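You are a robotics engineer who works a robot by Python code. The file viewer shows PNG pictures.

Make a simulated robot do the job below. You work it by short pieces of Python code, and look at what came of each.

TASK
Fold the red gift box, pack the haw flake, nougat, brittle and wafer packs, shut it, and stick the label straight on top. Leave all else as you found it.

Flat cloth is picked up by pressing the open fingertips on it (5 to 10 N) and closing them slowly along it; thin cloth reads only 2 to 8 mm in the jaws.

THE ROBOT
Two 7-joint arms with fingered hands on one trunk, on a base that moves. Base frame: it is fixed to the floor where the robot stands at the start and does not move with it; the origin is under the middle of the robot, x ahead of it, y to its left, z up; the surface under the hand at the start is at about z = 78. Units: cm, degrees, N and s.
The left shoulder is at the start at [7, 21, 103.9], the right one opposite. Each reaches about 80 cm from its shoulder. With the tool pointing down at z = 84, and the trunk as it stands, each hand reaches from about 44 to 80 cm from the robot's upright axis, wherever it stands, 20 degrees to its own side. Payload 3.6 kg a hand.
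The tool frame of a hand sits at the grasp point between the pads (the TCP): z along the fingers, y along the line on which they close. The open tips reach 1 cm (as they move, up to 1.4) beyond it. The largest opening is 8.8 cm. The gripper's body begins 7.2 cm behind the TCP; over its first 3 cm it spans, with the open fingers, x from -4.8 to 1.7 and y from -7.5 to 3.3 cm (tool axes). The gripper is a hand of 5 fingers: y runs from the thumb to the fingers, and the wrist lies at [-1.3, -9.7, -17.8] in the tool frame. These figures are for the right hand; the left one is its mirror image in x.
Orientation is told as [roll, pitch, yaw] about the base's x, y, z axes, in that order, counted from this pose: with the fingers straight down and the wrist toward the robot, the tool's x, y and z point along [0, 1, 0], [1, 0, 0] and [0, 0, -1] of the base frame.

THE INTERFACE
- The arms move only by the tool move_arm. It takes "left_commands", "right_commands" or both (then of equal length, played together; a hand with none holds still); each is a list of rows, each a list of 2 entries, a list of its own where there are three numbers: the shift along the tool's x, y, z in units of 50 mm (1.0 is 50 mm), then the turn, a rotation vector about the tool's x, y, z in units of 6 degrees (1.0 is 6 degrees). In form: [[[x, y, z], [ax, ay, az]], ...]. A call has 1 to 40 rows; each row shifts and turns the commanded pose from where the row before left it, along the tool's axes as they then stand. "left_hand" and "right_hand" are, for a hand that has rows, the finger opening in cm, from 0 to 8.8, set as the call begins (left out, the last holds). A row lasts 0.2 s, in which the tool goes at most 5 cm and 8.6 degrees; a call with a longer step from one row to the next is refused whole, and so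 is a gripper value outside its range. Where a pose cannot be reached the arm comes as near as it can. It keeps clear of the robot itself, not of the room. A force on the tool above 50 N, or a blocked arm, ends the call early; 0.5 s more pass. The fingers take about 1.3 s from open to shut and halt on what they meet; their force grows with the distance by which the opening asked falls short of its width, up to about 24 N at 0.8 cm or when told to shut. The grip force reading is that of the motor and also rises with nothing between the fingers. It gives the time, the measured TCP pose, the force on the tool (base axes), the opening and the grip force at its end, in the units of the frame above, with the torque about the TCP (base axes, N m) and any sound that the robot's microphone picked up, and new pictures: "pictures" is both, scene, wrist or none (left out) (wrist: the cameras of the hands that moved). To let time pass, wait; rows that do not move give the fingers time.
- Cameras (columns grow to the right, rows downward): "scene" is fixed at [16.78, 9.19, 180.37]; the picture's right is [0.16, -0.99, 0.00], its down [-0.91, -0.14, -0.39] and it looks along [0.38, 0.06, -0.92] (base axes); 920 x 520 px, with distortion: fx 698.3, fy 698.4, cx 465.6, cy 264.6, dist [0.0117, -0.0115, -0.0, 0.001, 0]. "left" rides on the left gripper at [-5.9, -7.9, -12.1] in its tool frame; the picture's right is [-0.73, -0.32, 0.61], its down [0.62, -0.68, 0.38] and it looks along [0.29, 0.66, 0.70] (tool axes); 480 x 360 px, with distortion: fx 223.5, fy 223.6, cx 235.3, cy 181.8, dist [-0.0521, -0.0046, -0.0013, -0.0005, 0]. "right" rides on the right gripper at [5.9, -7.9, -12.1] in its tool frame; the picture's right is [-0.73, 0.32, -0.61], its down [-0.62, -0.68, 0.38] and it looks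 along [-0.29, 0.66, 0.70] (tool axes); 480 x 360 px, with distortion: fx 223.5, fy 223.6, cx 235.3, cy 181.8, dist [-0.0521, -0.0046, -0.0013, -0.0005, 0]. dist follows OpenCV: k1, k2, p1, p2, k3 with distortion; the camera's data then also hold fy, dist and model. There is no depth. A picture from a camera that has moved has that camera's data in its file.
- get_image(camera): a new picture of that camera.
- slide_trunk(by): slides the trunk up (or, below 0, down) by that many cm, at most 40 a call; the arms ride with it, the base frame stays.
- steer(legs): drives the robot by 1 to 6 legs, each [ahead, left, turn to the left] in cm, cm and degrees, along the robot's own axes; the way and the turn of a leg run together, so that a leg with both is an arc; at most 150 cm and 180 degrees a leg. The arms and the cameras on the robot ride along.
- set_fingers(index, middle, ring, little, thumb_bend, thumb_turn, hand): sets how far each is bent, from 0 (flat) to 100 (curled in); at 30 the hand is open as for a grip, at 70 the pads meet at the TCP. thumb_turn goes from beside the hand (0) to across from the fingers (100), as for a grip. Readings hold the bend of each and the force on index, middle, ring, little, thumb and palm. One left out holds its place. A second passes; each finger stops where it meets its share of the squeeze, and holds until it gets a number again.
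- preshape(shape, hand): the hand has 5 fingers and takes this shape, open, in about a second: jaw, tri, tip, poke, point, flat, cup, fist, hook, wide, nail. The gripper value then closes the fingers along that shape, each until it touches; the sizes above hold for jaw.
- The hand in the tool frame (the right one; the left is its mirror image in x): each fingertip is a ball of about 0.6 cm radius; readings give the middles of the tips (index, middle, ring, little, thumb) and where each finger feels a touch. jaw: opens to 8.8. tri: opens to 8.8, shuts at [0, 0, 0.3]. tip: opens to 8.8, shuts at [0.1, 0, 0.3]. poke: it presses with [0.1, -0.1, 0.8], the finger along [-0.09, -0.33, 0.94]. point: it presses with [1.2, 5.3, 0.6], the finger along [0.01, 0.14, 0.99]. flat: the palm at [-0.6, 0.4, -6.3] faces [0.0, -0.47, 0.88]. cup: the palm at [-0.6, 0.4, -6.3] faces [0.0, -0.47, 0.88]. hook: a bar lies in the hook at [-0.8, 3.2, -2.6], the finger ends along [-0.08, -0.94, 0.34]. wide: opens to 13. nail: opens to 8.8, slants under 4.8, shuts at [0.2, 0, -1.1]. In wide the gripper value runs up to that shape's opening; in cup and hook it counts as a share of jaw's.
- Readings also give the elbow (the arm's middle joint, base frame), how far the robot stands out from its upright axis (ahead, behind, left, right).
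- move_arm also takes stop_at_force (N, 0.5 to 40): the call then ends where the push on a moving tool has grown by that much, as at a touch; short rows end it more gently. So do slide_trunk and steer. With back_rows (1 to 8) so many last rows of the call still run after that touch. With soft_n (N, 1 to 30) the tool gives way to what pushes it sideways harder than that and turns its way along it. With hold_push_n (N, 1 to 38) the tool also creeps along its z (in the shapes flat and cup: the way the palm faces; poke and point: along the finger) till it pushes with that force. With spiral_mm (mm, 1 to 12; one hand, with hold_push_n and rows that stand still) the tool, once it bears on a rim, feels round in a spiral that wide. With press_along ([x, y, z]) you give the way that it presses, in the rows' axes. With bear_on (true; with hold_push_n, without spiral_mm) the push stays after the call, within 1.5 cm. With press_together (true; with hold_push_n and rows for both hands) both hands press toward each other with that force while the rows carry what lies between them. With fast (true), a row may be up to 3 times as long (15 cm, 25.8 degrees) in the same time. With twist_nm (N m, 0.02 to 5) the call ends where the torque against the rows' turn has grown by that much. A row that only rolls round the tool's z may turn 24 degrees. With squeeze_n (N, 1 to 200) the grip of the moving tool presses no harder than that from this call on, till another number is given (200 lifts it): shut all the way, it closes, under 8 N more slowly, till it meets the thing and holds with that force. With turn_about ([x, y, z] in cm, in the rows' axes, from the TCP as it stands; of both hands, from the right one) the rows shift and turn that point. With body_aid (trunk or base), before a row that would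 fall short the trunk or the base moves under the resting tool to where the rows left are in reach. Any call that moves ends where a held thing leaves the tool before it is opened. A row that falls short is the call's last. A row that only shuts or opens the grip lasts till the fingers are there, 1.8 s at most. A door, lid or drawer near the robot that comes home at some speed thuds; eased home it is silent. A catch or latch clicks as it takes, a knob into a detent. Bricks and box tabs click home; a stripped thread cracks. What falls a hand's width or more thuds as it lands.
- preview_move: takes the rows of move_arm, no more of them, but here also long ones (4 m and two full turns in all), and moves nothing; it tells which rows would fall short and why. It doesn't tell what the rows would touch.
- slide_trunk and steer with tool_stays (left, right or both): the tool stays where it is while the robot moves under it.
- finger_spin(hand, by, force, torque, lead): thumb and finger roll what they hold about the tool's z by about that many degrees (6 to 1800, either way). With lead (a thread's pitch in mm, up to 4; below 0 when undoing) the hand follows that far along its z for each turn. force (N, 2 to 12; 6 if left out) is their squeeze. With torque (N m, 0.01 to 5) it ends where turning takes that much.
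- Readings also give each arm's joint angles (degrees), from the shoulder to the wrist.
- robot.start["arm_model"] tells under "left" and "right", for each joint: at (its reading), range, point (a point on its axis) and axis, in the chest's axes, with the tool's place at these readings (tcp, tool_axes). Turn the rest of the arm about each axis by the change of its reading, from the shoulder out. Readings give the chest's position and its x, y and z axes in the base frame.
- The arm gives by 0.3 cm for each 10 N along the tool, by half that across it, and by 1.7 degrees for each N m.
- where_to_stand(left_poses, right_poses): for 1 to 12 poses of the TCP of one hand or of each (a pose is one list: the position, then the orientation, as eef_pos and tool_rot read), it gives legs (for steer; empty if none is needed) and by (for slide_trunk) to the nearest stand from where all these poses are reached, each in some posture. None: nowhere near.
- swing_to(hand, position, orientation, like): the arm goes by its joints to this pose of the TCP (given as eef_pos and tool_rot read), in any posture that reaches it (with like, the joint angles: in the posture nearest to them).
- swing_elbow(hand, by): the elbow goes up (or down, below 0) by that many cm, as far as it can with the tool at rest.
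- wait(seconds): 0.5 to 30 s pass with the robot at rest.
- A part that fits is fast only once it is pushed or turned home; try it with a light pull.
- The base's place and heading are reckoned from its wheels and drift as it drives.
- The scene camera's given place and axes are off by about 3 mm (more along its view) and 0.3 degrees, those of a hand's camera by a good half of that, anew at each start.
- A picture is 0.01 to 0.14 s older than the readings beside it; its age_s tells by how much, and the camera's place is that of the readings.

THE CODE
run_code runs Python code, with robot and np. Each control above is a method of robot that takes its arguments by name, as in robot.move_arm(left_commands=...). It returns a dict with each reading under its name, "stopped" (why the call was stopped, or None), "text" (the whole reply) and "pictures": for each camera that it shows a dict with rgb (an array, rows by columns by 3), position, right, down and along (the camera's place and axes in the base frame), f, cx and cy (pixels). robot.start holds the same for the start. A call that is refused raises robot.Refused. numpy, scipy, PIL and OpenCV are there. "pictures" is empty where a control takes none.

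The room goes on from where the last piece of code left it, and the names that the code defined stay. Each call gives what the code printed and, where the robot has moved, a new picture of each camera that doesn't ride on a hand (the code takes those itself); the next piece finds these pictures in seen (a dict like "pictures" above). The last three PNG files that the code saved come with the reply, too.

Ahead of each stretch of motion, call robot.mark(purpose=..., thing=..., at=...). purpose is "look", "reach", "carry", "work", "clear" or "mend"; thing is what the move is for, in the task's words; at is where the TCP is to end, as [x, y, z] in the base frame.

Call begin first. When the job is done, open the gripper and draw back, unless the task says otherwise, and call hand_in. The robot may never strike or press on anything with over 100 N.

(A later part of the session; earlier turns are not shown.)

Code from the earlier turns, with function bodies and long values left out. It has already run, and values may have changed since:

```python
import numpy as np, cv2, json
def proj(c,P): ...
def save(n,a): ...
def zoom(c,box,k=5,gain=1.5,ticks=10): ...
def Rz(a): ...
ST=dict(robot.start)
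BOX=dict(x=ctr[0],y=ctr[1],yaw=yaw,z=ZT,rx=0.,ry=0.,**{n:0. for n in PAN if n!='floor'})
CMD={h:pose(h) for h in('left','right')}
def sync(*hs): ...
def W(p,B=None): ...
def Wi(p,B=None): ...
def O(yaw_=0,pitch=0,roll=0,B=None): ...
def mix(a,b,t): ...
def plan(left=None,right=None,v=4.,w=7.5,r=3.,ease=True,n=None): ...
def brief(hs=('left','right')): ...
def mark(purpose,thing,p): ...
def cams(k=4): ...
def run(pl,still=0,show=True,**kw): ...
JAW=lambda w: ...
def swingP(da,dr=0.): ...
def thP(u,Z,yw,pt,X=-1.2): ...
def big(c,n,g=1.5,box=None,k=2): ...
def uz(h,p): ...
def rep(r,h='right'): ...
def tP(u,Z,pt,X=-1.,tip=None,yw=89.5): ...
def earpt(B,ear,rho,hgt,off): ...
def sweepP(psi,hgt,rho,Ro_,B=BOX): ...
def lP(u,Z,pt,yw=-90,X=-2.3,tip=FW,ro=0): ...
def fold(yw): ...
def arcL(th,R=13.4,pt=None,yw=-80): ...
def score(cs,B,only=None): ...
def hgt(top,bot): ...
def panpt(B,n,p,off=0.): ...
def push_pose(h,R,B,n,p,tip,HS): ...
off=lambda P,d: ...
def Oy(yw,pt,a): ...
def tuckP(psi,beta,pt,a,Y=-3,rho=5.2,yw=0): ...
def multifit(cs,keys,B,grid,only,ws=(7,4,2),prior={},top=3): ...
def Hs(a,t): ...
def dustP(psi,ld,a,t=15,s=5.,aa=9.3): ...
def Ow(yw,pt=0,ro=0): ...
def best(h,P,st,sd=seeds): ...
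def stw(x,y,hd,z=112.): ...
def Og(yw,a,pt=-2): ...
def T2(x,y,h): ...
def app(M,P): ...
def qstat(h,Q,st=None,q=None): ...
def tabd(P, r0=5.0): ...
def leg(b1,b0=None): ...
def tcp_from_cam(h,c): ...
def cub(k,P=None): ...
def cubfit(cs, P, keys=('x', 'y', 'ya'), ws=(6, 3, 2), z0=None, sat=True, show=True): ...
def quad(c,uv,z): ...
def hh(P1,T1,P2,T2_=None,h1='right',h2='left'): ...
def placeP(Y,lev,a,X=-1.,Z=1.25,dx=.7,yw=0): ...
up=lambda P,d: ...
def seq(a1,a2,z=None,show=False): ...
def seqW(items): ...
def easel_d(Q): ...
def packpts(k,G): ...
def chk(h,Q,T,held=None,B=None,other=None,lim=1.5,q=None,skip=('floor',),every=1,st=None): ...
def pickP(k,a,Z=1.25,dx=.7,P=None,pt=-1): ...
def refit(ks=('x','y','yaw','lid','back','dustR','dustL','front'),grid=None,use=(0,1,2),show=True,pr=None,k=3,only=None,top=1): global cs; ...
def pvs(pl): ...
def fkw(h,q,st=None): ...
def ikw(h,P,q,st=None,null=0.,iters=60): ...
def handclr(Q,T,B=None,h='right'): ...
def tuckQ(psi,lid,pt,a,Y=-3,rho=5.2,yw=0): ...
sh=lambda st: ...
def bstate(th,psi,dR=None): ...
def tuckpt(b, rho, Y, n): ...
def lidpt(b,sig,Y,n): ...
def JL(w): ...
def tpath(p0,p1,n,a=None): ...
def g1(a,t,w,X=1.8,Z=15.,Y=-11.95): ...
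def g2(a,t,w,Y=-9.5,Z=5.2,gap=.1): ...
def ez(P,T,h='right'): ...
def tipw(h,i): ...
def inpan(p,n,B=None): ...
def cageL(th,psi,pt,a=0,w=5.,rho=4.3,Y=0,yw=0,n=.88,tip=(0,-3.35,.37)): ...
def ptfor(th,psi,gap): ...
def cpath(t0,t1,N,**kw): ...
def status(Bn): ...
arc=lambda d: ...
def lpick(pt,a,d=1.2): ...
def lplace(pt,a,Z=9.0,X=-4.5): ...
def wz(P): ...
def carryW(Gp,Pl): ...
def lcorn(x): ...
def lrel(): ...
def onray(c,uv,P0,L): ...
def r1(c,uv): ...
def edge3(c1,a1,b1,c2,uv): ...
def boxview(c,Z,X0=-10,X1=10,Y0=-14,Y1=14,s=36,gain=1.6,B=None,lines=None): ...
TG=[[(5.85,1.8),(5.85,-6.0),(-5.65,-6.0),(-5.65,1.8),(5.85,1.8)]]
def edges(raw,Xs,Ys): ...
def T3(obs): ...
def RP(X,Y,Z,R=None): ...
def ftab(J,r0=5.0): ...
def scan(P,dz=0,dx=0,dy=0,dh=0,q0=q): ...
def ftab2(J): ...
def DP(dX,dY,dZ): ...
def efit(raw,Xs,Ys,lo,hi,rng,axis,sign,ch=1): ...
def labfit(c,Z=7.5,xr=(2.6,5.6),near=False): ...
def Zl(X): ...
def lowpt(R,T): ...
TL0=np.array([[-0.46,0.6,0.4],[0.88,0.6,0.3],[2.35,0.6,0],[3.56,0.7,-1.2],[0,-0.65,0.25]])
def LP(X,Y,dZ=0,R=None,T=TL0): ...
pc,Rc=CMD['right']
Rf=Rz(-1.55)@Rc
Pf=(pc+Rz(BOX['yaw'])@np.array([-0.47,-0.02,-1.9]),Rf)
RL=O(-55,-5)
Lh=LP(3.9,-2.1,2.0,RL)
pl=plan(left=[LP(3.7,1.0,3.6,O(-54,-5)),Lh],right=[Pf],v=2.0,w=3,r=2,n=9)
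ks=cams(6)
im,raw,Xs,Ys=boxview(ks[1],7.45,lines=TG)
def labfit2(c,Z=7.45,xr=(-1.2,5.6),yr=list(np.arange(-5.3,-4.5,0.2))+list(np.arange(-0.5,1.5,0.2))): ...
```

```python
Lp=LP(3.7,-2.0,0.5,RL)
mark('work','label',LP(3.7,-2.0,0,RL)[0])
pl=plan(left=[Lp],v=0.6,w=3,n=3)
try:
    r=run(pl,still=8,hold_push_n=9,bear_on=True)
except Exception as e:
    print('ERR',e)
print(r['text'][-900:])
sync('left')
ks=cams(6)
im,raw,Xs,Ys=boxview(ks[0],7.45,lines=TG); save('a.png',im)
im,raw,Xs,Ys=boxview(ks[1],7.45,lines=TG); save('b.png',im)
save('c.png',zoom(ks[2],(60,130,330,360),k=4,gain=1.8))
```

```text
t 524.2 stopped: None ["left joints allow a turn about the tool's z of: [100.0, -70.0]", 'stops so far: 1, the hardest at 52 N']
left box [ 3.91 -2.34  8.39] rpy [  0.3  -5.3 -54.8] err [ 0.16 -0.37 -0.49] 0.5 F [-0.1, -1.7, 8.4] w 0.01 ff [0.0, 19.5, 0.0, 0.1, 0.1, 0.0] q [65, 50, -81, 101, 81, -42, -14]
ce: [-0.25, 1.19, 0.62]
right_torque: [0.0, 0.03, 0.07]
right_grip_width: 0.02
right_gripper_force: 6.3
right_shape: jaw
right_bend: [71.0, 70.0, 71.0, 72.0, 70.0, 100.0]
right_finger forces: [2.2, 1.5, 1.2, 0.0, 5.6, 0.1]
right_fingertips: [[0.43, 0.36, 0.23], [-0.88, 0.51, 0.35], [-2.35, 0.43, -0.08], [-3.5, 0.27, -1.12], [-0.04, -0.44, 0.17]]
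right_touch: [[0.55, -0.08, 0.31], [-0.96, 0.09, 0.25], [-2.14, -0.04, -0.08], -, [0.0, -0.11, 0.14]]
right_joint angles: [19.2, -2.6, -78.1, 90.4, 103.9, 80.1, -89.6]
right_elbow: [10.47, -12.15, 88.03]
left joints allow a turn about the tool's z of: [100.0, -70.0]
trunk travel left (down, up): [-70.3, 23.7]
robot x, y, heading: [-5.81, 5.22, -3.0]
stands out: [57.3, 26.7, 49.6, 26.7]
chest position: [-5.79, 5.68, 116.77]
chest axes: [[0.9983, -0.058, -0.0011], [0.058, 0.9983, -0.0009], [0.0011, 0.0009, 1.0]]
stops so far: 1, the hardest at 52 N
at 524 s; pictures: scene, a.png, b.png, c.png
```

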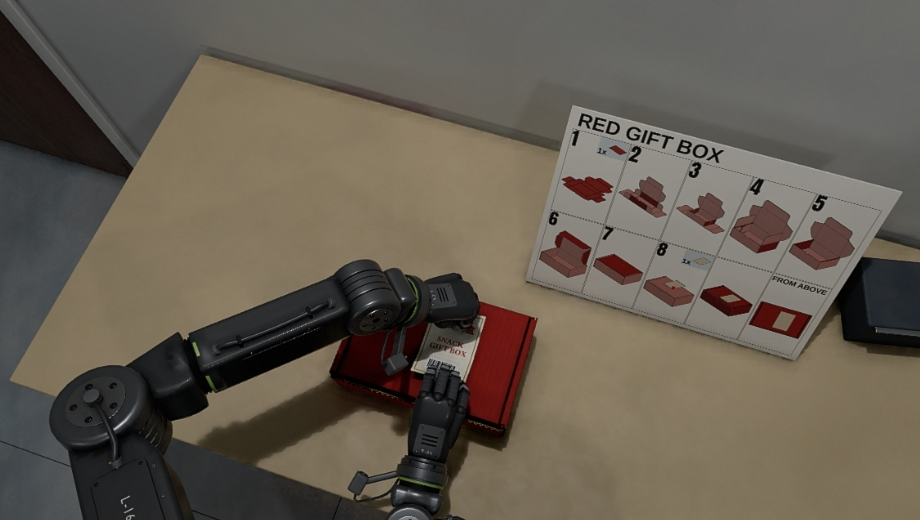

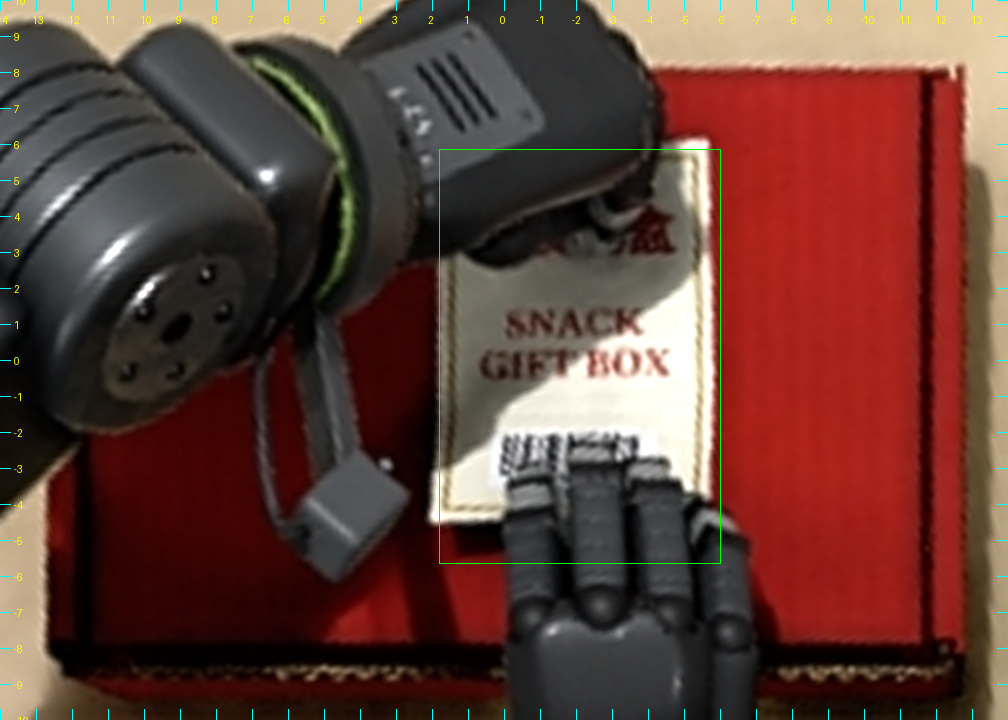

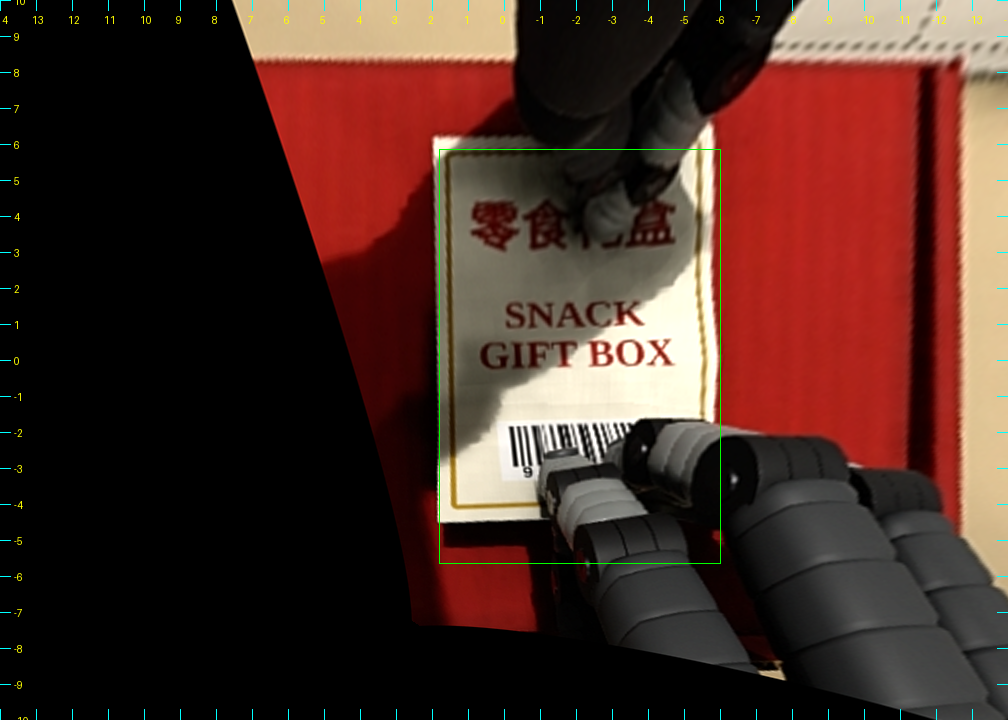

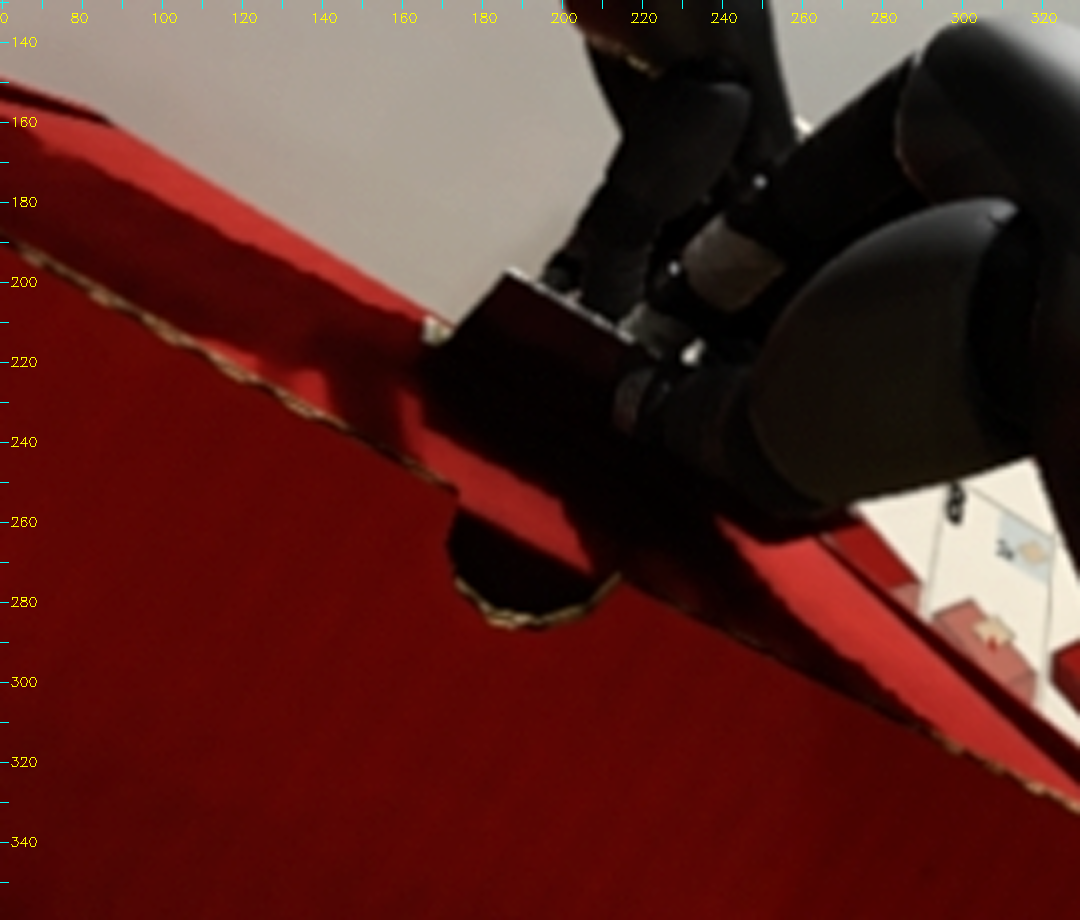

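```python
print(ST['left_touch'],ST['left_fingertips'],ST.get('left_still pressing with'))
pc,Rc=CMD['right']
def DP(dX,dY,dZ,R=None): return (pc+Rz(BOX['yaw'])@np.array([dX,dY,dZ]),Rc if R is None else R)
TR0=np.array([[0.3,0.2,0.3],[-0.95,0.2,0.32],[-2.35,0.35,0],[-3.6,0.4,-1.0],[-0.2,-0.45,0.2]])
for yw,pt in ((25,-30),(35,-25),(45,-20),(35,-15)):
    RR=O(yw,pt)
    Rpath=[LP(-4.0,y,0,RR,TR0) for y in (-2,0.6,-2,-4.6)]
    print(yw,pt,lowpt(RR,TR0)[2],'vs pin',[hh(P,TR0,CMD['left'],TL0)[0] for P in Rpath], qstat('right',[mix(DP(-3,0,0.6),Rpath[0],t) for t in np.linspace(0,1,8)]+Rpath))
    for lyw in (-55,-70,-80):
        print('    left yaw',lyw,[hh(Rpath[-1],TR0,LP(x,y,0,O(lyw,-5)),TL0) for x,y in ((3.9,-5),(0.2,0),(0.2,-2.5),(0.2,-5))])
```

```text
[None, [0.77, 0.09, 0.5], None, None, None] [[-0.52, -0.11, 0.16], [0.97, 0.27, 0.14], [2.37, 0.28, -0.04], [3.65, 0.37, -0.99], [0.16, 0.28, -0.13]] 9
25 -30 [0.24 0.22 0.57 1.46 0.  ] vs pin [2.8, 1.8, 2.8, 3.0] {'minm': 14, 'maxe': np.float64(0.0), 'maxdq': 20, 'end': [9, 2, -55, 113, 149, 62, -140], 'elbz': 86}
    left yaw -55 [(2.8, 'little', 'little'), (0.7, 'index', 'little'), (-0.4, 'middle', 'little'), (-0.7, 'little', 'little')]
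    left yaw -70 [(2.1, 'ring', 'little'), (1.1, 'index', 'little'), (-0.4, 'index', 'little'), (-0.9, 'ring', 'little')]
    left yaw -80 [(1.9, 'ring', 'little'), (1.6, 'index', 'little'), (-0.6, 'index', 'little'), (-0.9, 'ring', 'little')]
35 -25 [0.18 0.17 0.52 1.45 0.  ] vs pin [2.1, 1.6, 2.1, 2.5] {'minm': 0, 'maxe': np.float64(1.15), 'maxdq': 20, 'end': [10, 3, -49, 115, 164, 62, -156], 'elbz': 86}
    left yaw -55 [(2.1, 'little', 'little'), (0.7, 'index', 'little'), (-0.6, 'middle', 'little'), (-0.9, 'little', 'little')]
    left yaw -70 [(1.7, 'little', 'little'), (1.0, 'index', 'little'), (-0.5, 'middle', 'little'), (-0.6, 'ring', 'little')]
    left yaw -80 [(1.4, 'ring', 'little'), (1.5, 'index', 'little'), (-0.7, 'index', 'little'), (-1.1, 'ring', 'little')]
45 -20 [0.13 0.11 0.46 1.42 0.  ] vs pin [1.6, 1.5, 1.6, 2.0] {'minm': 0, 'maxe': np.float64(9.26), 'maxdq': 20, 'end': [8, -2, -43, 116, 164, 65, -172], 'elbz': 86}
    left yaw -55 [(1.6, 'little', 'little'), (0.6, 'index', 'little'), (-0.7, 'middle', 'little'), (-1.1, 'little', 'little')]
    left yaw -70 [(1.1, 'little', 'little'), (0.9, 'index', 'little'), (-0.8, 'middle', 'little'), (-0.7, 'ring', 'ring')]
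    left yaw -80 [(1.0, 'little', 'little'), (1.4, 'index', 'little'), (-0.7, 'index', 'little'), (-1.1, 'ring', 'ring')]
35 -15 [0.07 0.05 0.4  1.38 0.  ] vs pin [2.0, 1.0, 2.0, 2.1] {'minm': 0, 'maxe': np.float64(2.18), 'maxdq': 20, 'end': [5, -11, -40, 113, 164, 72, -172], 'elbz': 86}
    left yaw -55 [(2.0, 'little', 'little'), (0.4, 'index', 'little'), (-0.8, 'middle', 'little'), (-0.9, 'little', 'little')]
    left yaw -70 [(1.5, 'little', 'little'), (0.8, 'index', 'little'), (-0.7, 'middle', 'little'), (-0.6, 'ring', 'ring')]
    left yaw -80 [(1.1, 'ring', 'little'), (1.2, 'index', 'little'), (-0.9, 'index', 'little'), (-0.8, 'ring', 'little')]
at 524 s; pictures: none, as the robot has not moved
```

```python
T15=JAW(1.5)
for X,Y,yw,pt in ((-4.5,-10.7,15,-45),(-4.5,-10.7,15,-38),(-5.5,-10.8,20,-38),(-4.5,-10.7,25,-38),(-3,-10.7,25,-40)):
    RR=O(yw,pt); o,i,_=lowpt(RR,T15)
    Hd=(W([X,Y,Zl(X)])-o,RR)
    path=[DP(-0.3,0,0.35),DP(-2.8,0,0.7),(W([-7.2,-6.5,11.0]),mix((pc,Rc),Hd,0.6)[1]),up(Hd,1.2)]
    print(X,Y,yw,pt,np.round(Wi(Hd[0]),1),handclr([up(Hd,1.0)],T15),[min(hh(Hd,T15,LP(x,y,0,O(-55,-5)),TL0)[0] for x in np.arange(-4.8,5,1.2)) for y in (-4.0,-4.7)],qstat('right',path+[Hd]), pvs(plan(right=path,v=1.5,w=5,r=1)))
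```

```text
-4.5 -10.7 15 -45 [ -3.7 -10.5   8.9] (0.6, 0, 'thumb', 'lid') [2.0, 1.3] {'minm': 14, 'maxe': np.float64(0.0), 'maxdq': 21, 'end': [0, 10, -54, 117, 122, 54, -121], 'elbz': 86} every row is in reach
-4.5 -10.7 15 -38 [ -3.6 -10.4   8.8] (0.6, 0, 'thumb', 'lid') [1.9, 1.2] {'minm': 14, 'maxe': np.float64(0.0), 'maxdq': 27, 'end': [2, 8, -53, 119, 133, 59, -130], 'elbz': 86} every row is in reach
-5.5 -10.8 20 -38 [ -4.6 -10.5   8.8] (0.6, 0, 'thumb', 'lid') [1.8, 1.2] {'minm': 14, 'maxe': np.float64(0.0), 'maxdq': 28, 'end': [5, 13, -56, 121, 137, 59, -128], 'elbz': 86} every row is in reach
-4.5 -10.7 25 -38 [ -3.6 -10.3   8.8] (0.6, 0, 'thumb', 'lid') [1.6, 0.9] {'minm': 14, 'maxe': np.float64(0.0), 'maxdq': 32, 'end': [13, 19, -61, 121, 144, 59, -124], 'elbz': 86} every row is in reach
-3 -10.7 25 -40 [ -2.1 -10.3   8.9] (0.6, 0, 'thumb', 'lid') [1.6, 0.9] {'minm': 14, 'maxe': np.float64(0.0), 'maxdq': 30, 'end': [16, 20, -62, 119, 143, 57, -120], 'elbz': 86} every row is in reach
at 524 s; pictures: scene
```

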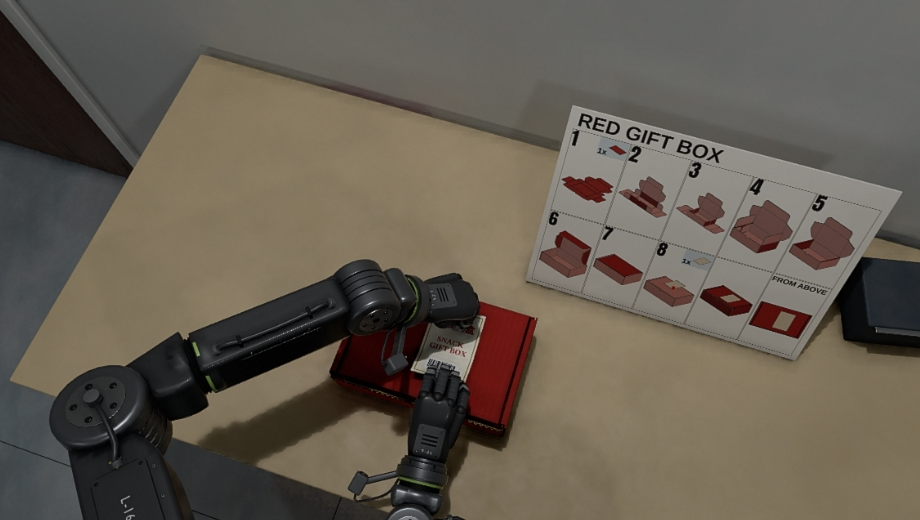

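```python
RR=O(10,-42); o,i,_=lowpt(RR,T15)
Hd=(W([-5.0,-11.1,Zl(-5.0)])-o,RR)
path=[DP(-0.2,0,0.3),DP(-2.9,0,0.7),(W([-7.0,-6.8,11.0]),mix((pc,Rc),Hd,0.6)[1]),up(Hd,1.3)]
pl1=plan(right=[path[0]],n=3,ease=False)
save_cmd=CMD['right']
CMD['right']=path[0]
pl2=plan(right=path[1:],v=1.5,w=5,r=1.2)
CMD['right']=save_cmd
pl={'right':list(pl1['right'])+list(pl2['right'])}
print(pvs(pl),len(pl['right']),[np.round(Wi(p[0]),1).tolist() for p in pl['right']])
print(handclr(pl['right'],T15),[min(hh(Hd,T15,LP(x,y,0,O(-55,-5)),TL0)[0] for x in np.arange(-5.2,5,1.2)) for y in (-4.0,-4.9)])
mark('clear','label',path[-1][0])
try:
    r=run(pl,right_hand=1.5)
except Exception as e:
    print('ERR',e)
brief()
ks=cams(6)
im,raw,Xs,Ys=boxview(ks[0],7.4,lines=TG); save('a.png',im)
im,raw,Xs,Ys=boxview(ks[1],7.4,lines=TG); save('b.png',im)
save('c.png',zoom(ks[2],(0,100,330,360),k=3,gain=1.8))
```

```text
every row is in reach 14 [[-4.4, -1.6, 9.6], [-4.4, -1.6, 9.7], [-4.5, -1.6, 9.8], [-5.1, -1.6, 9.9], [-6.4, -1.7, 10.1], [-7.1, -2.6, 10.4], [-7.1, -3.9, 10.6], [-7.1, -5.2, 10.8], [-6.9, -6.5, 10.9], [-6.4, -7.7, 10.8], [-5.6, -8.8, 10.6], [-4.9, -9.8, 10.4], [-4.4, -10.6, 10.2], [-4.1, -10.9, 10.2]]
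(0.1, 0, 'thumb', 'lid') [2.5, 1.6]
t 527.8 stopped: None ["right joints allow a turn about the tool's z of: [30.0, -50.0]", 'stops so far: 1, the hardest at 52 N']
right box [ -3.92 -10.7   10.38] rpy [ -0.1 -42.2   9.8] err [0.22 0.22 0.2 ] 0.3 F [0.4, 0.3, 0.8] w 1.45 ff [0.0, 0.1, 0.0, 0.1, 0.0, 0.0] q [6, 9, -60, 119, 124, 68, -121]
left box [ 3.97 -2.28  8.46] rpy [  0.1  -5.1 -54.6] err [0.06 0.05 0.07] 0.3 F [-2.3, 0.8, 9.6] w 0.01 ff [0.0, 0.0, 0.0, 0.0, 0.0, 0.0] q [65, 50, -81, 101, 81, -42, -14]
right box [ -3.92 -10.7   10.38] rpy [ -0.1 -42.2   9.8] err [0.22 0.22 0.2 ] 0.3 F [0.4, 0.3, 0.8] w 1.45 ff [0.0, 0.1, 0.0, 0.1, 0.0, 0.0] q [6, 9, -60, 119, 124, 68, -121]
at 528 s; pictures: scene, a.png, b.png, c.png
```

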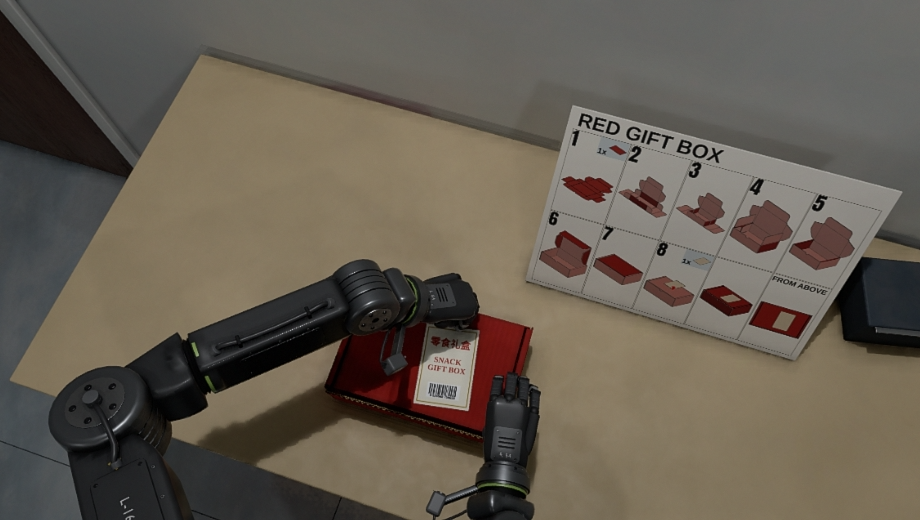

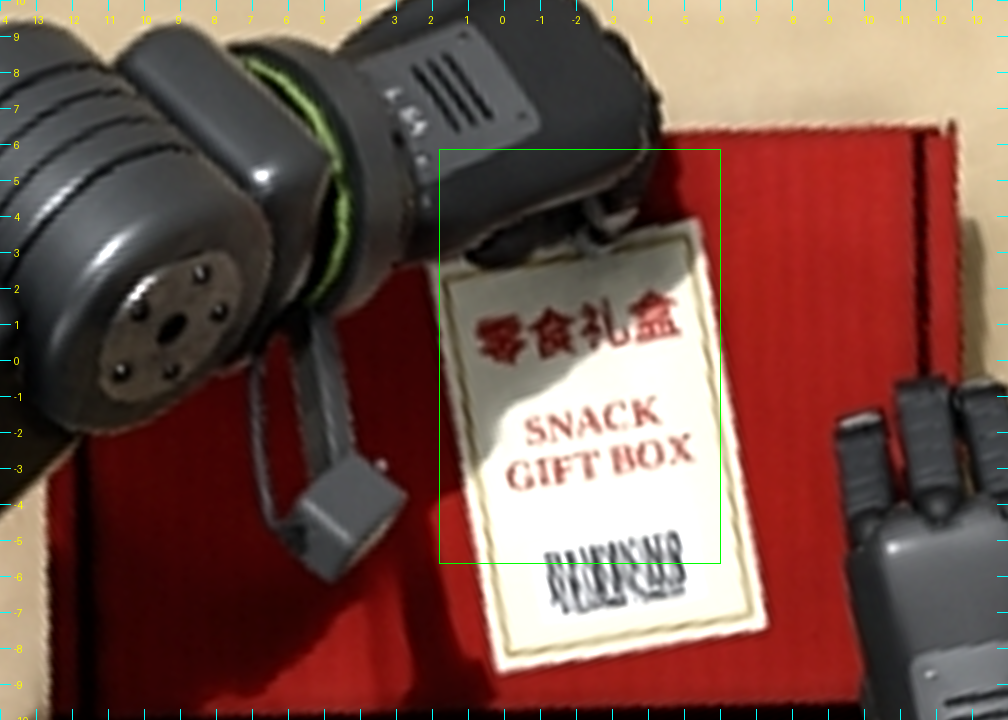

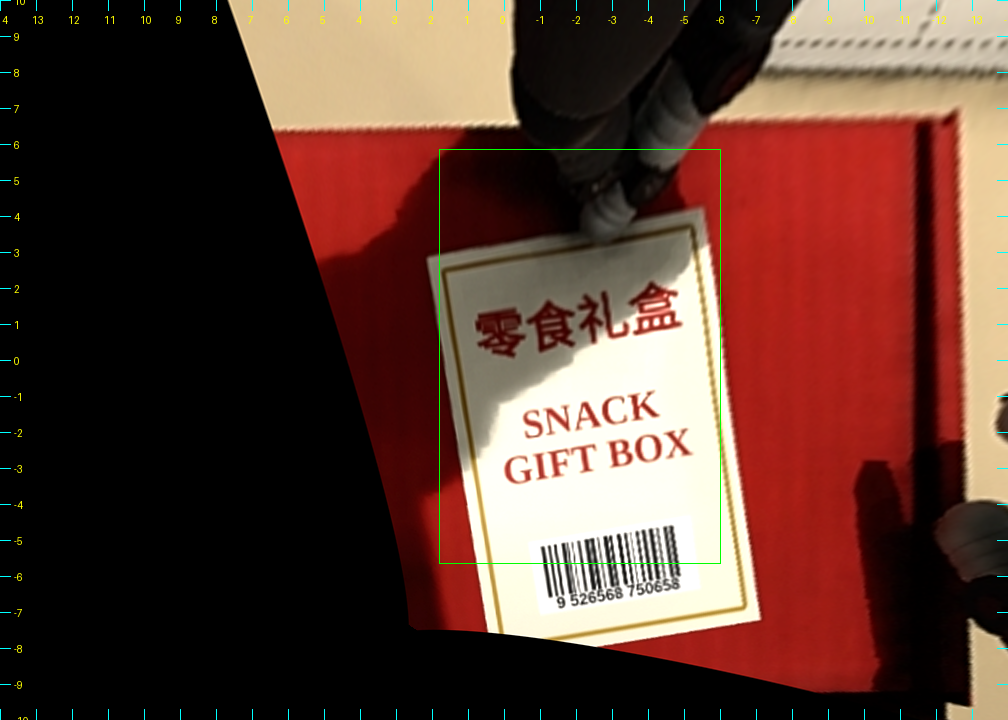

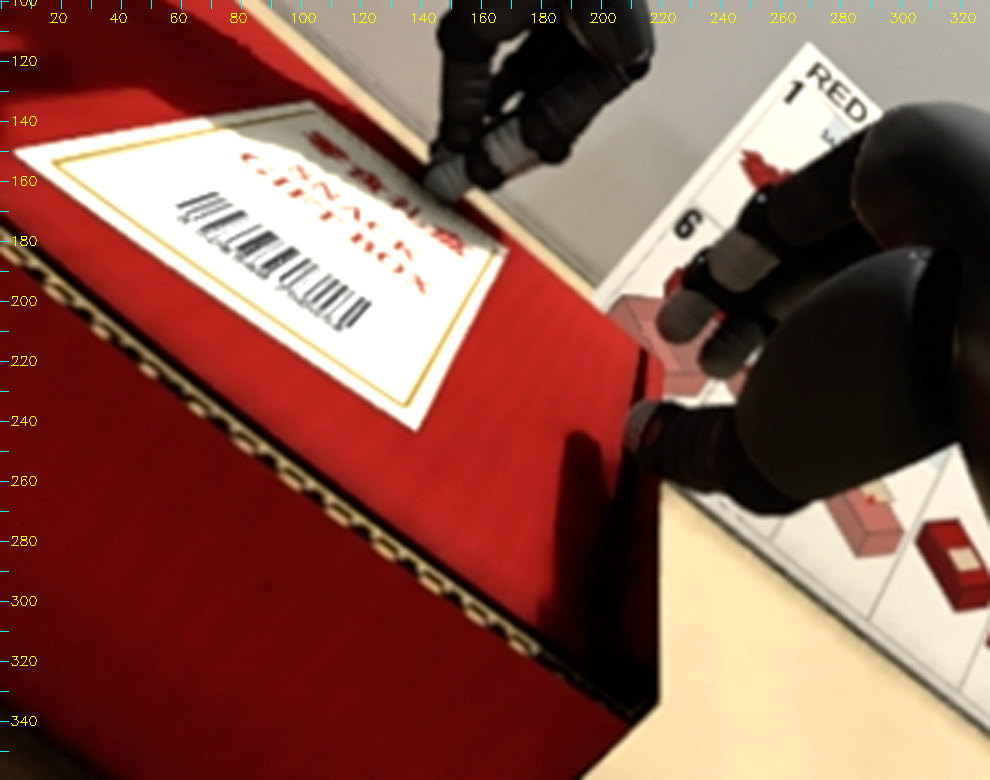

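```python
print(r['text'])
ks=cams(8)
def line_fit(c,Z,p0,p1,sign,kind,half=0.5,n=30,B=None):
    # edge between p0 and p1 (box XY); kind: 'lab' (white vs red) or 'red'
    from scipy.ndimage import map_coordinates
    p0=np.array(p0,float);p1=np.array(p1,float);d=(p1-p0)/np.linalg.norm(p1-p0);nn=np.array([-d[1],d[0]])
    ts=np.linspace(0,1,n); ss=np.arange(-half,half+1e-6,0.02); out=[]
    im=np.asarray(c['rgb']).astype(float)
    for t in ts:
        XY=p0+(p1-p0)*t+ss[:,None]*nn
        P=np.array([W([x,y,Z(x) if callable(Z) else Z],B) for x,y in XY]); uv=np.array(proj(c,P))
        Rr=map_coordinates(im[...,0],[uv[:,1],uv[:,0]],order=1); G=map_coordinates(im[...,1],[uv[:,1],uv[:,0]],order=1)
        v=G if kind=='G' else (Rr if kind=='R' else Rr-G)
        g=np.gradient(v)*sign; i=int(np.argmax(np.convolve(g,np.ones(5),'same'))); sl=slice(max(0,i-6),i+7); w=np.clip(g[sl],0,None)
        out.append(p0+(p1-p0)*t+nn*(ss[sl]*w).sum()/w.sum())
    out=np.array(out); 
    for _ in range(2):
        m=out.mean(0); u=np.linalg.svd(out-m)[2][0]; u=u*np.sign(u@d); res=(out-m)@np.array([-u[1],u[0]])
        out=out[abs(res)<max(2.0*res.std(),0.02)]
    return m,np.degrees(np.arctan2(u[1],u[0])),res.std()
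im,raw,Xs,Ys=boxview(ks[0],7.35,X0=-12,X1=9); save('a.png',im)
save('b.png',zoom(ks[2],(0,120,180,255),k=6,gain=1.0,ticks=5))
save('c.png',np.clip(np.asarray(ks[1]['rgb']).astype(float)*1.2,0,255).astype(np.uint8).repeat(2,0).repeat(2,1))
```

```text
time: 527.8
left_eef_pos: [46.78, 14.22, 86.66]
left_tool_rot: [0.1, -5.1, -63.4]
left_contact_force: [-2.3, 0.8, 9.6]
left_still pressing with: 9
left_torque: [-0.01, 0.02, 0.03]
left_grip_width: 0.01
left_gripper_force: 24.0
left_shape: wide
left_bend: [72.0, 72.0, 71.0, 71.0, 75.0, 100.0]
left_finger forces: [0.0, 0.0, 0.0, 0.0, 0.0, 0.0]
left_fingertips: [[-0.55, -0.18, 0.18], [0.92, 0.09, 0.16], [2.37, 0.28, -0.04], [3.65, 0.37, -0.99], [0.16, 0.28, -0.13]]
left_joint angles: [65.0, 49.8, -80.8, 100.9, 81.4, -41.8, -13.9]
left_elbow: [23.57, 46.6, 107.68]
right_eef_pos: [37.7, 7.11, 88.58]
right_tool_rot: [-0.1, -42.2, 1.0]
right_contact_force: [0.4, 0.3, 0.8]
right_torque: [0.03, -0.04, -0.04]
right_grip_width: 1.45
right_gripper_force: 0.0
right_shape: jaw
right_bend: [63.0, 63.0, 63.0, 63.0, 63.0, 100.0]
right_finger forces: [0.0, 0.1, 0.0, 0.1, 0.0, 0.0]
right_fingertips: [[0.49, 1.22, 0.24], [-0.87, 1.28, 0.41], [-2.34, 1.34, 0.0], [-3.44, 1.46, -0.99], [-0.02, -1.44, 0.27]]
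right_joint angles: [5.8, 9.4, -59.5, 119.0, 124.4, 67.5, -121.2]
right_elbow: [4.2, -18.47, 86.51]
right joints allow a turn about the tool's z of: [30.0, -50.0]
trunk travel left (down, up): [-70.3, 23.7]
robot x, y, heading: [-5.81, 5.22, -3.0]
stands out: [57.2, 26.7, 49.7, 30.8]
chest position: [-5.86, 5.7, 116.67]
chest axes: [[0.9983, -0.058, -0.0006], [0.058, 0.9983, -0.0008], [0.0006, 0.0008, 1.0]]
stops so far: 1, the hardest at 52 N
at 528 s; pictures: a.png, b.png, c.png
```

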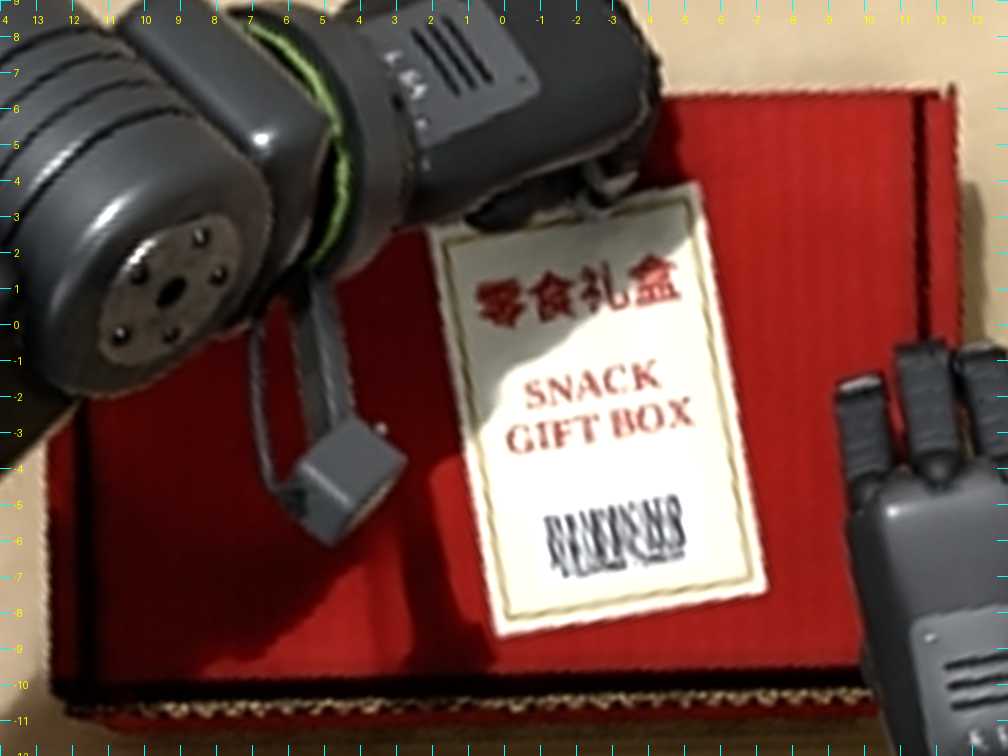

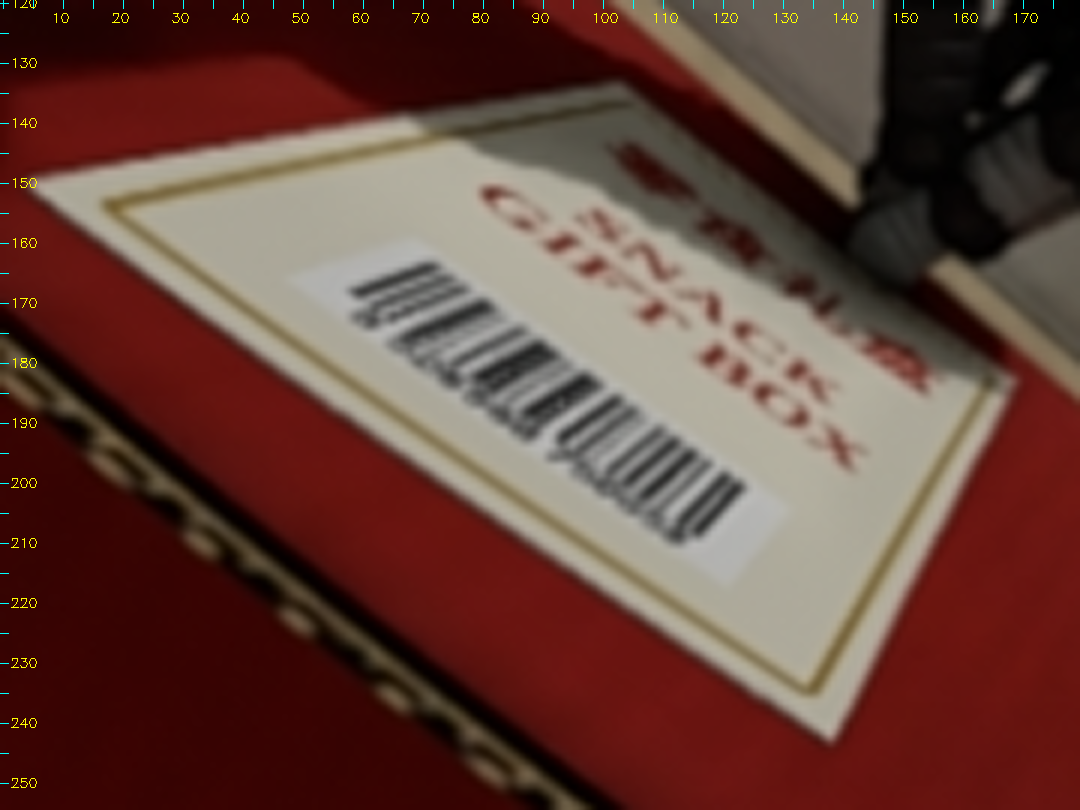

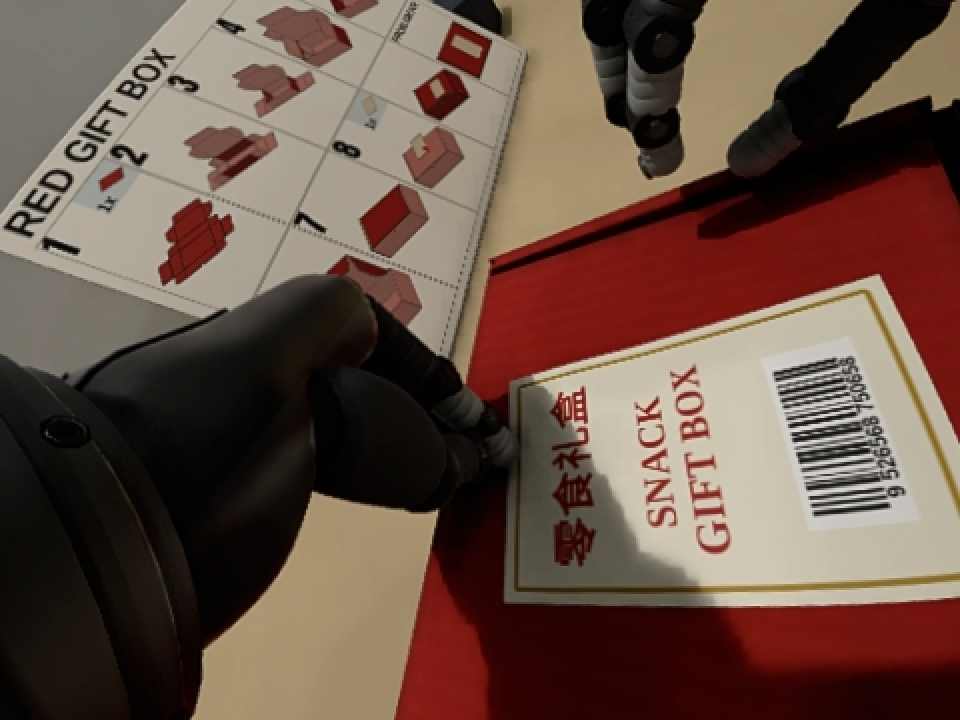

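```python
c=ks[0]
print('back',line_fit(c,7.5,(6.35,-5),(6.5,-11),1,'G',0.5) if 1 else '')
print('front',line_fit(c,7.15,(-9.85,10),(-9.6,-9),-1,'R',0.4))
print('left lid',line_fit(c,Zl,(-9,11.3),(-4,11.4),-1,'R',0.4))
print('lab left',line_fit(c,Zl,(-8.2,0.2),(2,1.95),-1,'G',0.4))
print('lab right',line_fit(c,Zl,(-7.2,-7.25),(3.5,-5.4),1,'G',0.4))
print('lab near',line_fit(c,7.2,(-8.65,-0.1),(-7.55,-7),1,'G',0.4))
c=ks[1]
print('L back',line_fit(c,7.5,(6.5,5),(6.7,-11),1,'G',0.5))
print('L lab left',line_fit(c,Zl,(-7,0.5),(2.5,2.05),-1,'G',0.4))
print('L lab right',line_fit(c,Zl,(-7,-7.1),(3.5,-5.6),1,'G',0.4))
```

```text
back (array([ 6.41687788, -8.03946658]), np.float64(-88.8023880215893), np.float64(0.021635383638791698))
code299:15: RuntimeWarning: invalid value encountered in divide
  out.append(p0+(p1-p0)*t+nn*(ss[sl]*w).sum()/w.sum())
Traceback (most recent call last):
  File "code300", line 3, in <module>
    print('front',line_fit(c,7.15,(-9.85,10),(-9.6,-9),-1,'R',0.4))
                  ~~~~~~~~^^^^^^^^^^^^^^^^^^^^^^^^^^^^^^^^^^^^^^^^
  File "code299", line 18, in line_fit
    m=out.mean(0); u=np.linalg.svd(out-m)[2][0]; u=u*np.sign(u@d); res=(out-m)@np.array([-u[1],u[0]])
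                     ~~~~~~~~~~~~~^^^^^^^
numpy.linalg.LinAlgError: SVD did not converge
at 528 s; pictures: none, as the robot has not moved
```

```python
def line_fit(c,Z,p0,p1,kind='G',half=0.45,n=30,B=None):
    from scipy.ndimage import map_coordinates
    p0=np.array(p0,float);p1=np.array(p1,float);d=(p1-p0)/np.linalg.norm(p1-p0);nn=np.array([-d[1],d[0]])
    ts=np.linspace(0,1,n); ss=np.arange(-half,half+1e-6,0.02); V=[]
    im=np.asarray(c['rgb']).astype(float)
    for t in ts:
        XY=p0+(p1-p0)*t+ss[:,None]*nn
        P=np.array([W([x,y,Z(x) if callable(Z) else Z],B) for x,y in XY]); uv=np.array(proj(c,P))
        Rr=map_coordinates(im[...,0],[uv[:,1],uv[:,0]],order=1); G=map_coordinates(im[...,1],[uv[:,1],uv[:,0]],order=1)
        V.append(G if kind=='G' else Rr)
    V=np.array(V); gm=np.gradient(V.mean(0)); sign=np.sign(gm[np.argmax(abs(gm))]); out=[]
    for t,v in zip(ts,V):
        g=np.gradient(v)*sign; i=int(np.argmax(np.convolve(g,np.ones(5),'same'))); sl=slice(max(0,i-6),i+7); w=np.clip(g[sl],0,None)+1e-9
        out.append(p0+(p1-p0)*t+nn*(ss[sl]*w).sum()/w.sum())
    out=np.array(out)
    for _ in range(3):
        m=out.mean(0); u=np.linalg.svd(out-m)[2][0]; u=u*np.sign(u@d); res=(out-m)@np.array([-u[1],u[0]])
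        out=out[abs(res)<max(2.0*res.std(),0.02)]
    a=np.degrees(np.arctan2(u[1],u[0])); a=(a+45)%90-45
    return np.round(m,2).tolist(),round(float(a),2),round(float(res.std()),3)
c=ks[0]
print('back',line_fit(c,7.5,(6.35,-5),(6.5,-11)))
print('front',line_fit(c,7.15,(-9.85,10),(-9.6,-9),'R',0.3))
print('right lid',line_fit(c,Zl,(0,-11.5),(6,-11.35),'R',0.2))
print('left lid',line_fit(c,Zl,(-9,11.3),(-4,11.4),'R',0.25))
print('lab left',line_fit(c,Zl,(-8.2,0.2),(2,1.95)))
print('lab right',line_fit(c,Zl,(-7.2,-7.25),(3.5,-5.4)))
print('lab near',line_fit(c,7.2,(-8.65,-0.1),(-7.55,-7)))
c=ks[1]
print('L back',line_fit(c,7.5,(6.5,5),(6.7,-11)))
print('L lab left',line_fit(c,Zl,(-7,0.5),(2.5,2.05)))
print('L lab right',line_fit(c,Zl,(-7,-7.1),(3.5,-5.6)))
print('tips',[np.round(Wi(tipw('left',i)),2) for i in range(5)])
```

```text
back ([6.42, -8.04], 1.16, 0.022)
front ([-9.66, 0.27], 1.19, 0.021)
right lid ([3.06, -11.4], 1.06, 0.019)
left lid ([-6.46, 11.45], 1.04, 0.031)
lab left ([-3.16, 1.16], 9.43, 0.022)
lab right ([-2.2, -6.42], 9.61, 0.021)
lab near ([-8.01, -3.54], 9.48, 0.026)
L back ([6.48, -2.91], 1.27, 0.083)
L lab left ([-2.26, 1.31], 9.32, 0.004)
L lab right ([-1.74, -6.42], 8.77, 0.021)
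tips [array([ 3.42, -2.47,  8.26]), array([ 4.78, -1.83,  8.31]), array([ 6.06, -1.13,  8.53]), array([ 7.1 , -0.4 ,  9.48]), array([ 4.25, -2.41,  8.61])]
at 528 s; pictures: none, as the robot has not moved
```

```python
BOX_old=dict(BOX)
o_=W([-1.79,0.02,0]); BOX['x'],BOX['y'],BOX['yaw']=float(o_[0]),float(o_[1]),BOX['yaw']+1.15
print(BOX['x'],BOX['y'],BOX['yaw'])
def labpose(c,guess,parts=('left','right','near'),B=None,rng={}):
    x,y,a=guess; R2=Rz(a)[:2,:2]; out={}
    seg={'left':((-5.2,3.85),(5.2,3.85)),'right':((-5.2,-3.85),(5.2,-3.85)),'near':((-5.7,3.4),(-5.7,-3.4)),'far':((5.7,3.4),(5.7,-3.4))}
    for p in parts:
        p0,p1=[np.array([x,y])+R2@np.array(q) for q in seg[p]]
        t0,t1=rng.get(p,(0,1)); p0,p1=p0+(p1-p0)*t0,p0+(p1-p0)*t1
        m,an,sd=line_fit(c,lambda X:Zl(X)+0.05,p0,p1,half=0.35,B=B)
        loc=R2.T@(np.array(m)-np.array([x,y])); out[p]=(np.round(loc,2).tolist(),an,sd)
    return out
print(labpose(ks[0],(-0.65,-2.6,8.3),rng={'left':(0,0.9)}))
print(labpose(ks[0],(-0.65,-2.6,8.3),parts=('far',),rng={'far':(0.8,1.03)}))
print(labpose(ks[1],(-0.55,-2.6,8.3),parts=('left','right','far'),rng={'left':(0.15,1),'far':(0,0.5)}))
print('front',line_fit(ks[0],7.15,(-7.87,10),(-7.87,-9),'R',0.3),'back',line_fit(ks[0],7.5,(8.1,-5),(8.1,-11)))
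print('right thumb',Wi(tipw('right',4)))
TLo=JAW(2.5)*np.array([-1,1,1])
sync('left')
Hd=off(CMD['right'],[0,0,-1.3]) if False else (CMD['right'][0]-np.array([0,0,1.3]),CMD['right'][1])
def LT(X,Y,dZ,R,T=TLo):
    o,i,_=lowpt(R,T); return (W([X,Y,Zl(X)+dZ])-o,R)
for yw,pt in ((-55,-25),(-40,-25),(-55,-18),(-70,-25)):
    R=O(yw,pt); Q=[LT(-7.0,-4.5,0,R),LT(-5.8,-3.2,0,R)]
    print(yw,pt,lowpt(R,TLo)[2],[hh(Hd,T15,P,TLo) for P in Q],handclr([up(P,1) for P in Q],TLo,h='left'),qstat('left',[mix(CMD['left'],Q[0],t) for t in np.linspace(0.1,1,8)]+Q))
```

```text
41.44413091393635 17.373609214577357 -7.65
{'left': ([-0.52, 3.82], 8.33, 0.027), 'right': ([0.0, -3.81], 8.41, 0.026), 'near': ([-5.7, 0.0], 8.21, 0.026)}
{'far': ([5.73, -2.83], 8.93, 0.027)}
{'left': ([0.78, 3.85], 8.17, 0.004), 'right': ([0.0, -3.81], 7.62, 0.019), 'far': ([5.8, 1.76], 8.06, 0.01)}
front ([-7.87, 0.5], 0.07, 0.025) back ([8.04, -8.0], 0.09, 0.022)
right thumb [ -3.21676958 -10.82408776   9.20949042]
-55 -25 [1.49 1.49 1.77 2.94 0.  ] [(1.3, 'thumbbase', 'little'), (2.6, 'thumbbase', 'little')] (0.6, 1, 'thumb', 'lid') {'minm': 16, 'maxe': np.float64(0.0), 'maxdq': 9, 'end': [36, 65, -66, 125, 63, -19, -5], 'elbz': 104}
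-40 -25 [1.49 1.49 1.77 2.94 0.  ] [(1.1, 'thumbbase', 'little'), (2.6, 'thumb', 'little')] (0.6, 1, 'thumb', 'lid') {'minm': 10, 'maxe': np.float64(0.0), 'maxdq': 9, 'end': [23, 63, -56, 131, 21, -29, 36], 'elbz': 102}
-55 -18 [1.06 1.06 1.35 2.59 0.  ] [(1.0, 'thumbbase', 'little'), (2.3, 'thumbbase', 'little')] (0.6, 1, 'thumb', 'lid') {'minm': 16, 'maxe': np.float64(0.0), 'maxdq': 6, 'end': [39, 63, -66, 126, 60, -30, 0], 'elbz': 104}
-70 -25 [1.49 1.49 1.77 2.94 0.  ] [(1.7, 'thumbbase', 'ring'), (2.7, 'index', 'middle')] (0.6, 1, 'thumb', 'lid') {'minm': 24, 'maxe': np.float64(0.0), 'maxdq': 6, 'end': [29, 60, -52, 117, 100, -34, -50], 'elbz': 102}
at 528 s; pictures: none, as the robot has not moved
```

```python
sync('right')
Rr_=CMD['right'][1]
Pd=(CMD['right'][0]+Rz(BOX['yaw'])@np.array([0,-0.2,-1.1]),Rr_)
mark('mend','red gift box',Pd[0]-np.array([0,0,0.4]))
pl=plan(right=[Pd],v=0.5,n=3)
dn_=(Rr_.T@np.array([0,0,-1.0])).tolist()
try:
    r=run(pl,still=6,hold_push_n=9,bear_on=True,press_along=dn_)
except Exception as e:
    print('ERR',repr(e))
brief()
print(ST.get('right_touch'),ST.get('right_still pressing with'),Wi(tipw('right',4)))
```

```text
t 530.2 stopped: None ["right joints allow a turn about the tool's z of: [40.0, -50.0]", 'stops so far: 1, the hardest at 52 N']
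right box [ -2.49 -10.94   8.72] rpy [  0.2 -42.4   8.6] err [-0.15 -0.05 -0.56] 0.3 F [0.4, -0.1, 13.1] w 1.43 ff [0.1, 0.0, 0.0, 0.0, 13.2, 0.1] q [5, 10, -60, 117, 123, 66, -118]
left box [ 5.7  -2.42  8.46] rpy [  0.3  -5.2 -55.9] err [-0.01  0.    0.  ] 0.2 F [-0.8, -0.8, 8.2] w 0.01 ff [0.0, 0.0, 0.0, 0.0, 0.0, 0.1] q [65, 50, -81, 101, 81, -42, -14]
right box [ -2.49 -10.94   8.72] rpy [  0.2 -42.4   8.6] err [-0.15 -0.05 -0.56] 0.3 F [0.4, -0.1, 13.1] w 1.43 ff [0.1, 0.0, 0.0, 0.0, 13.2, 0.1] q [5, 10, -60, 117, 123, 66, -118]
[None, None, None, None, [0.39, -1.2, 0.88]] 9 [ -3.08193618 -10.9600149    7.92256061]
at 530 s; pictures: scene
```

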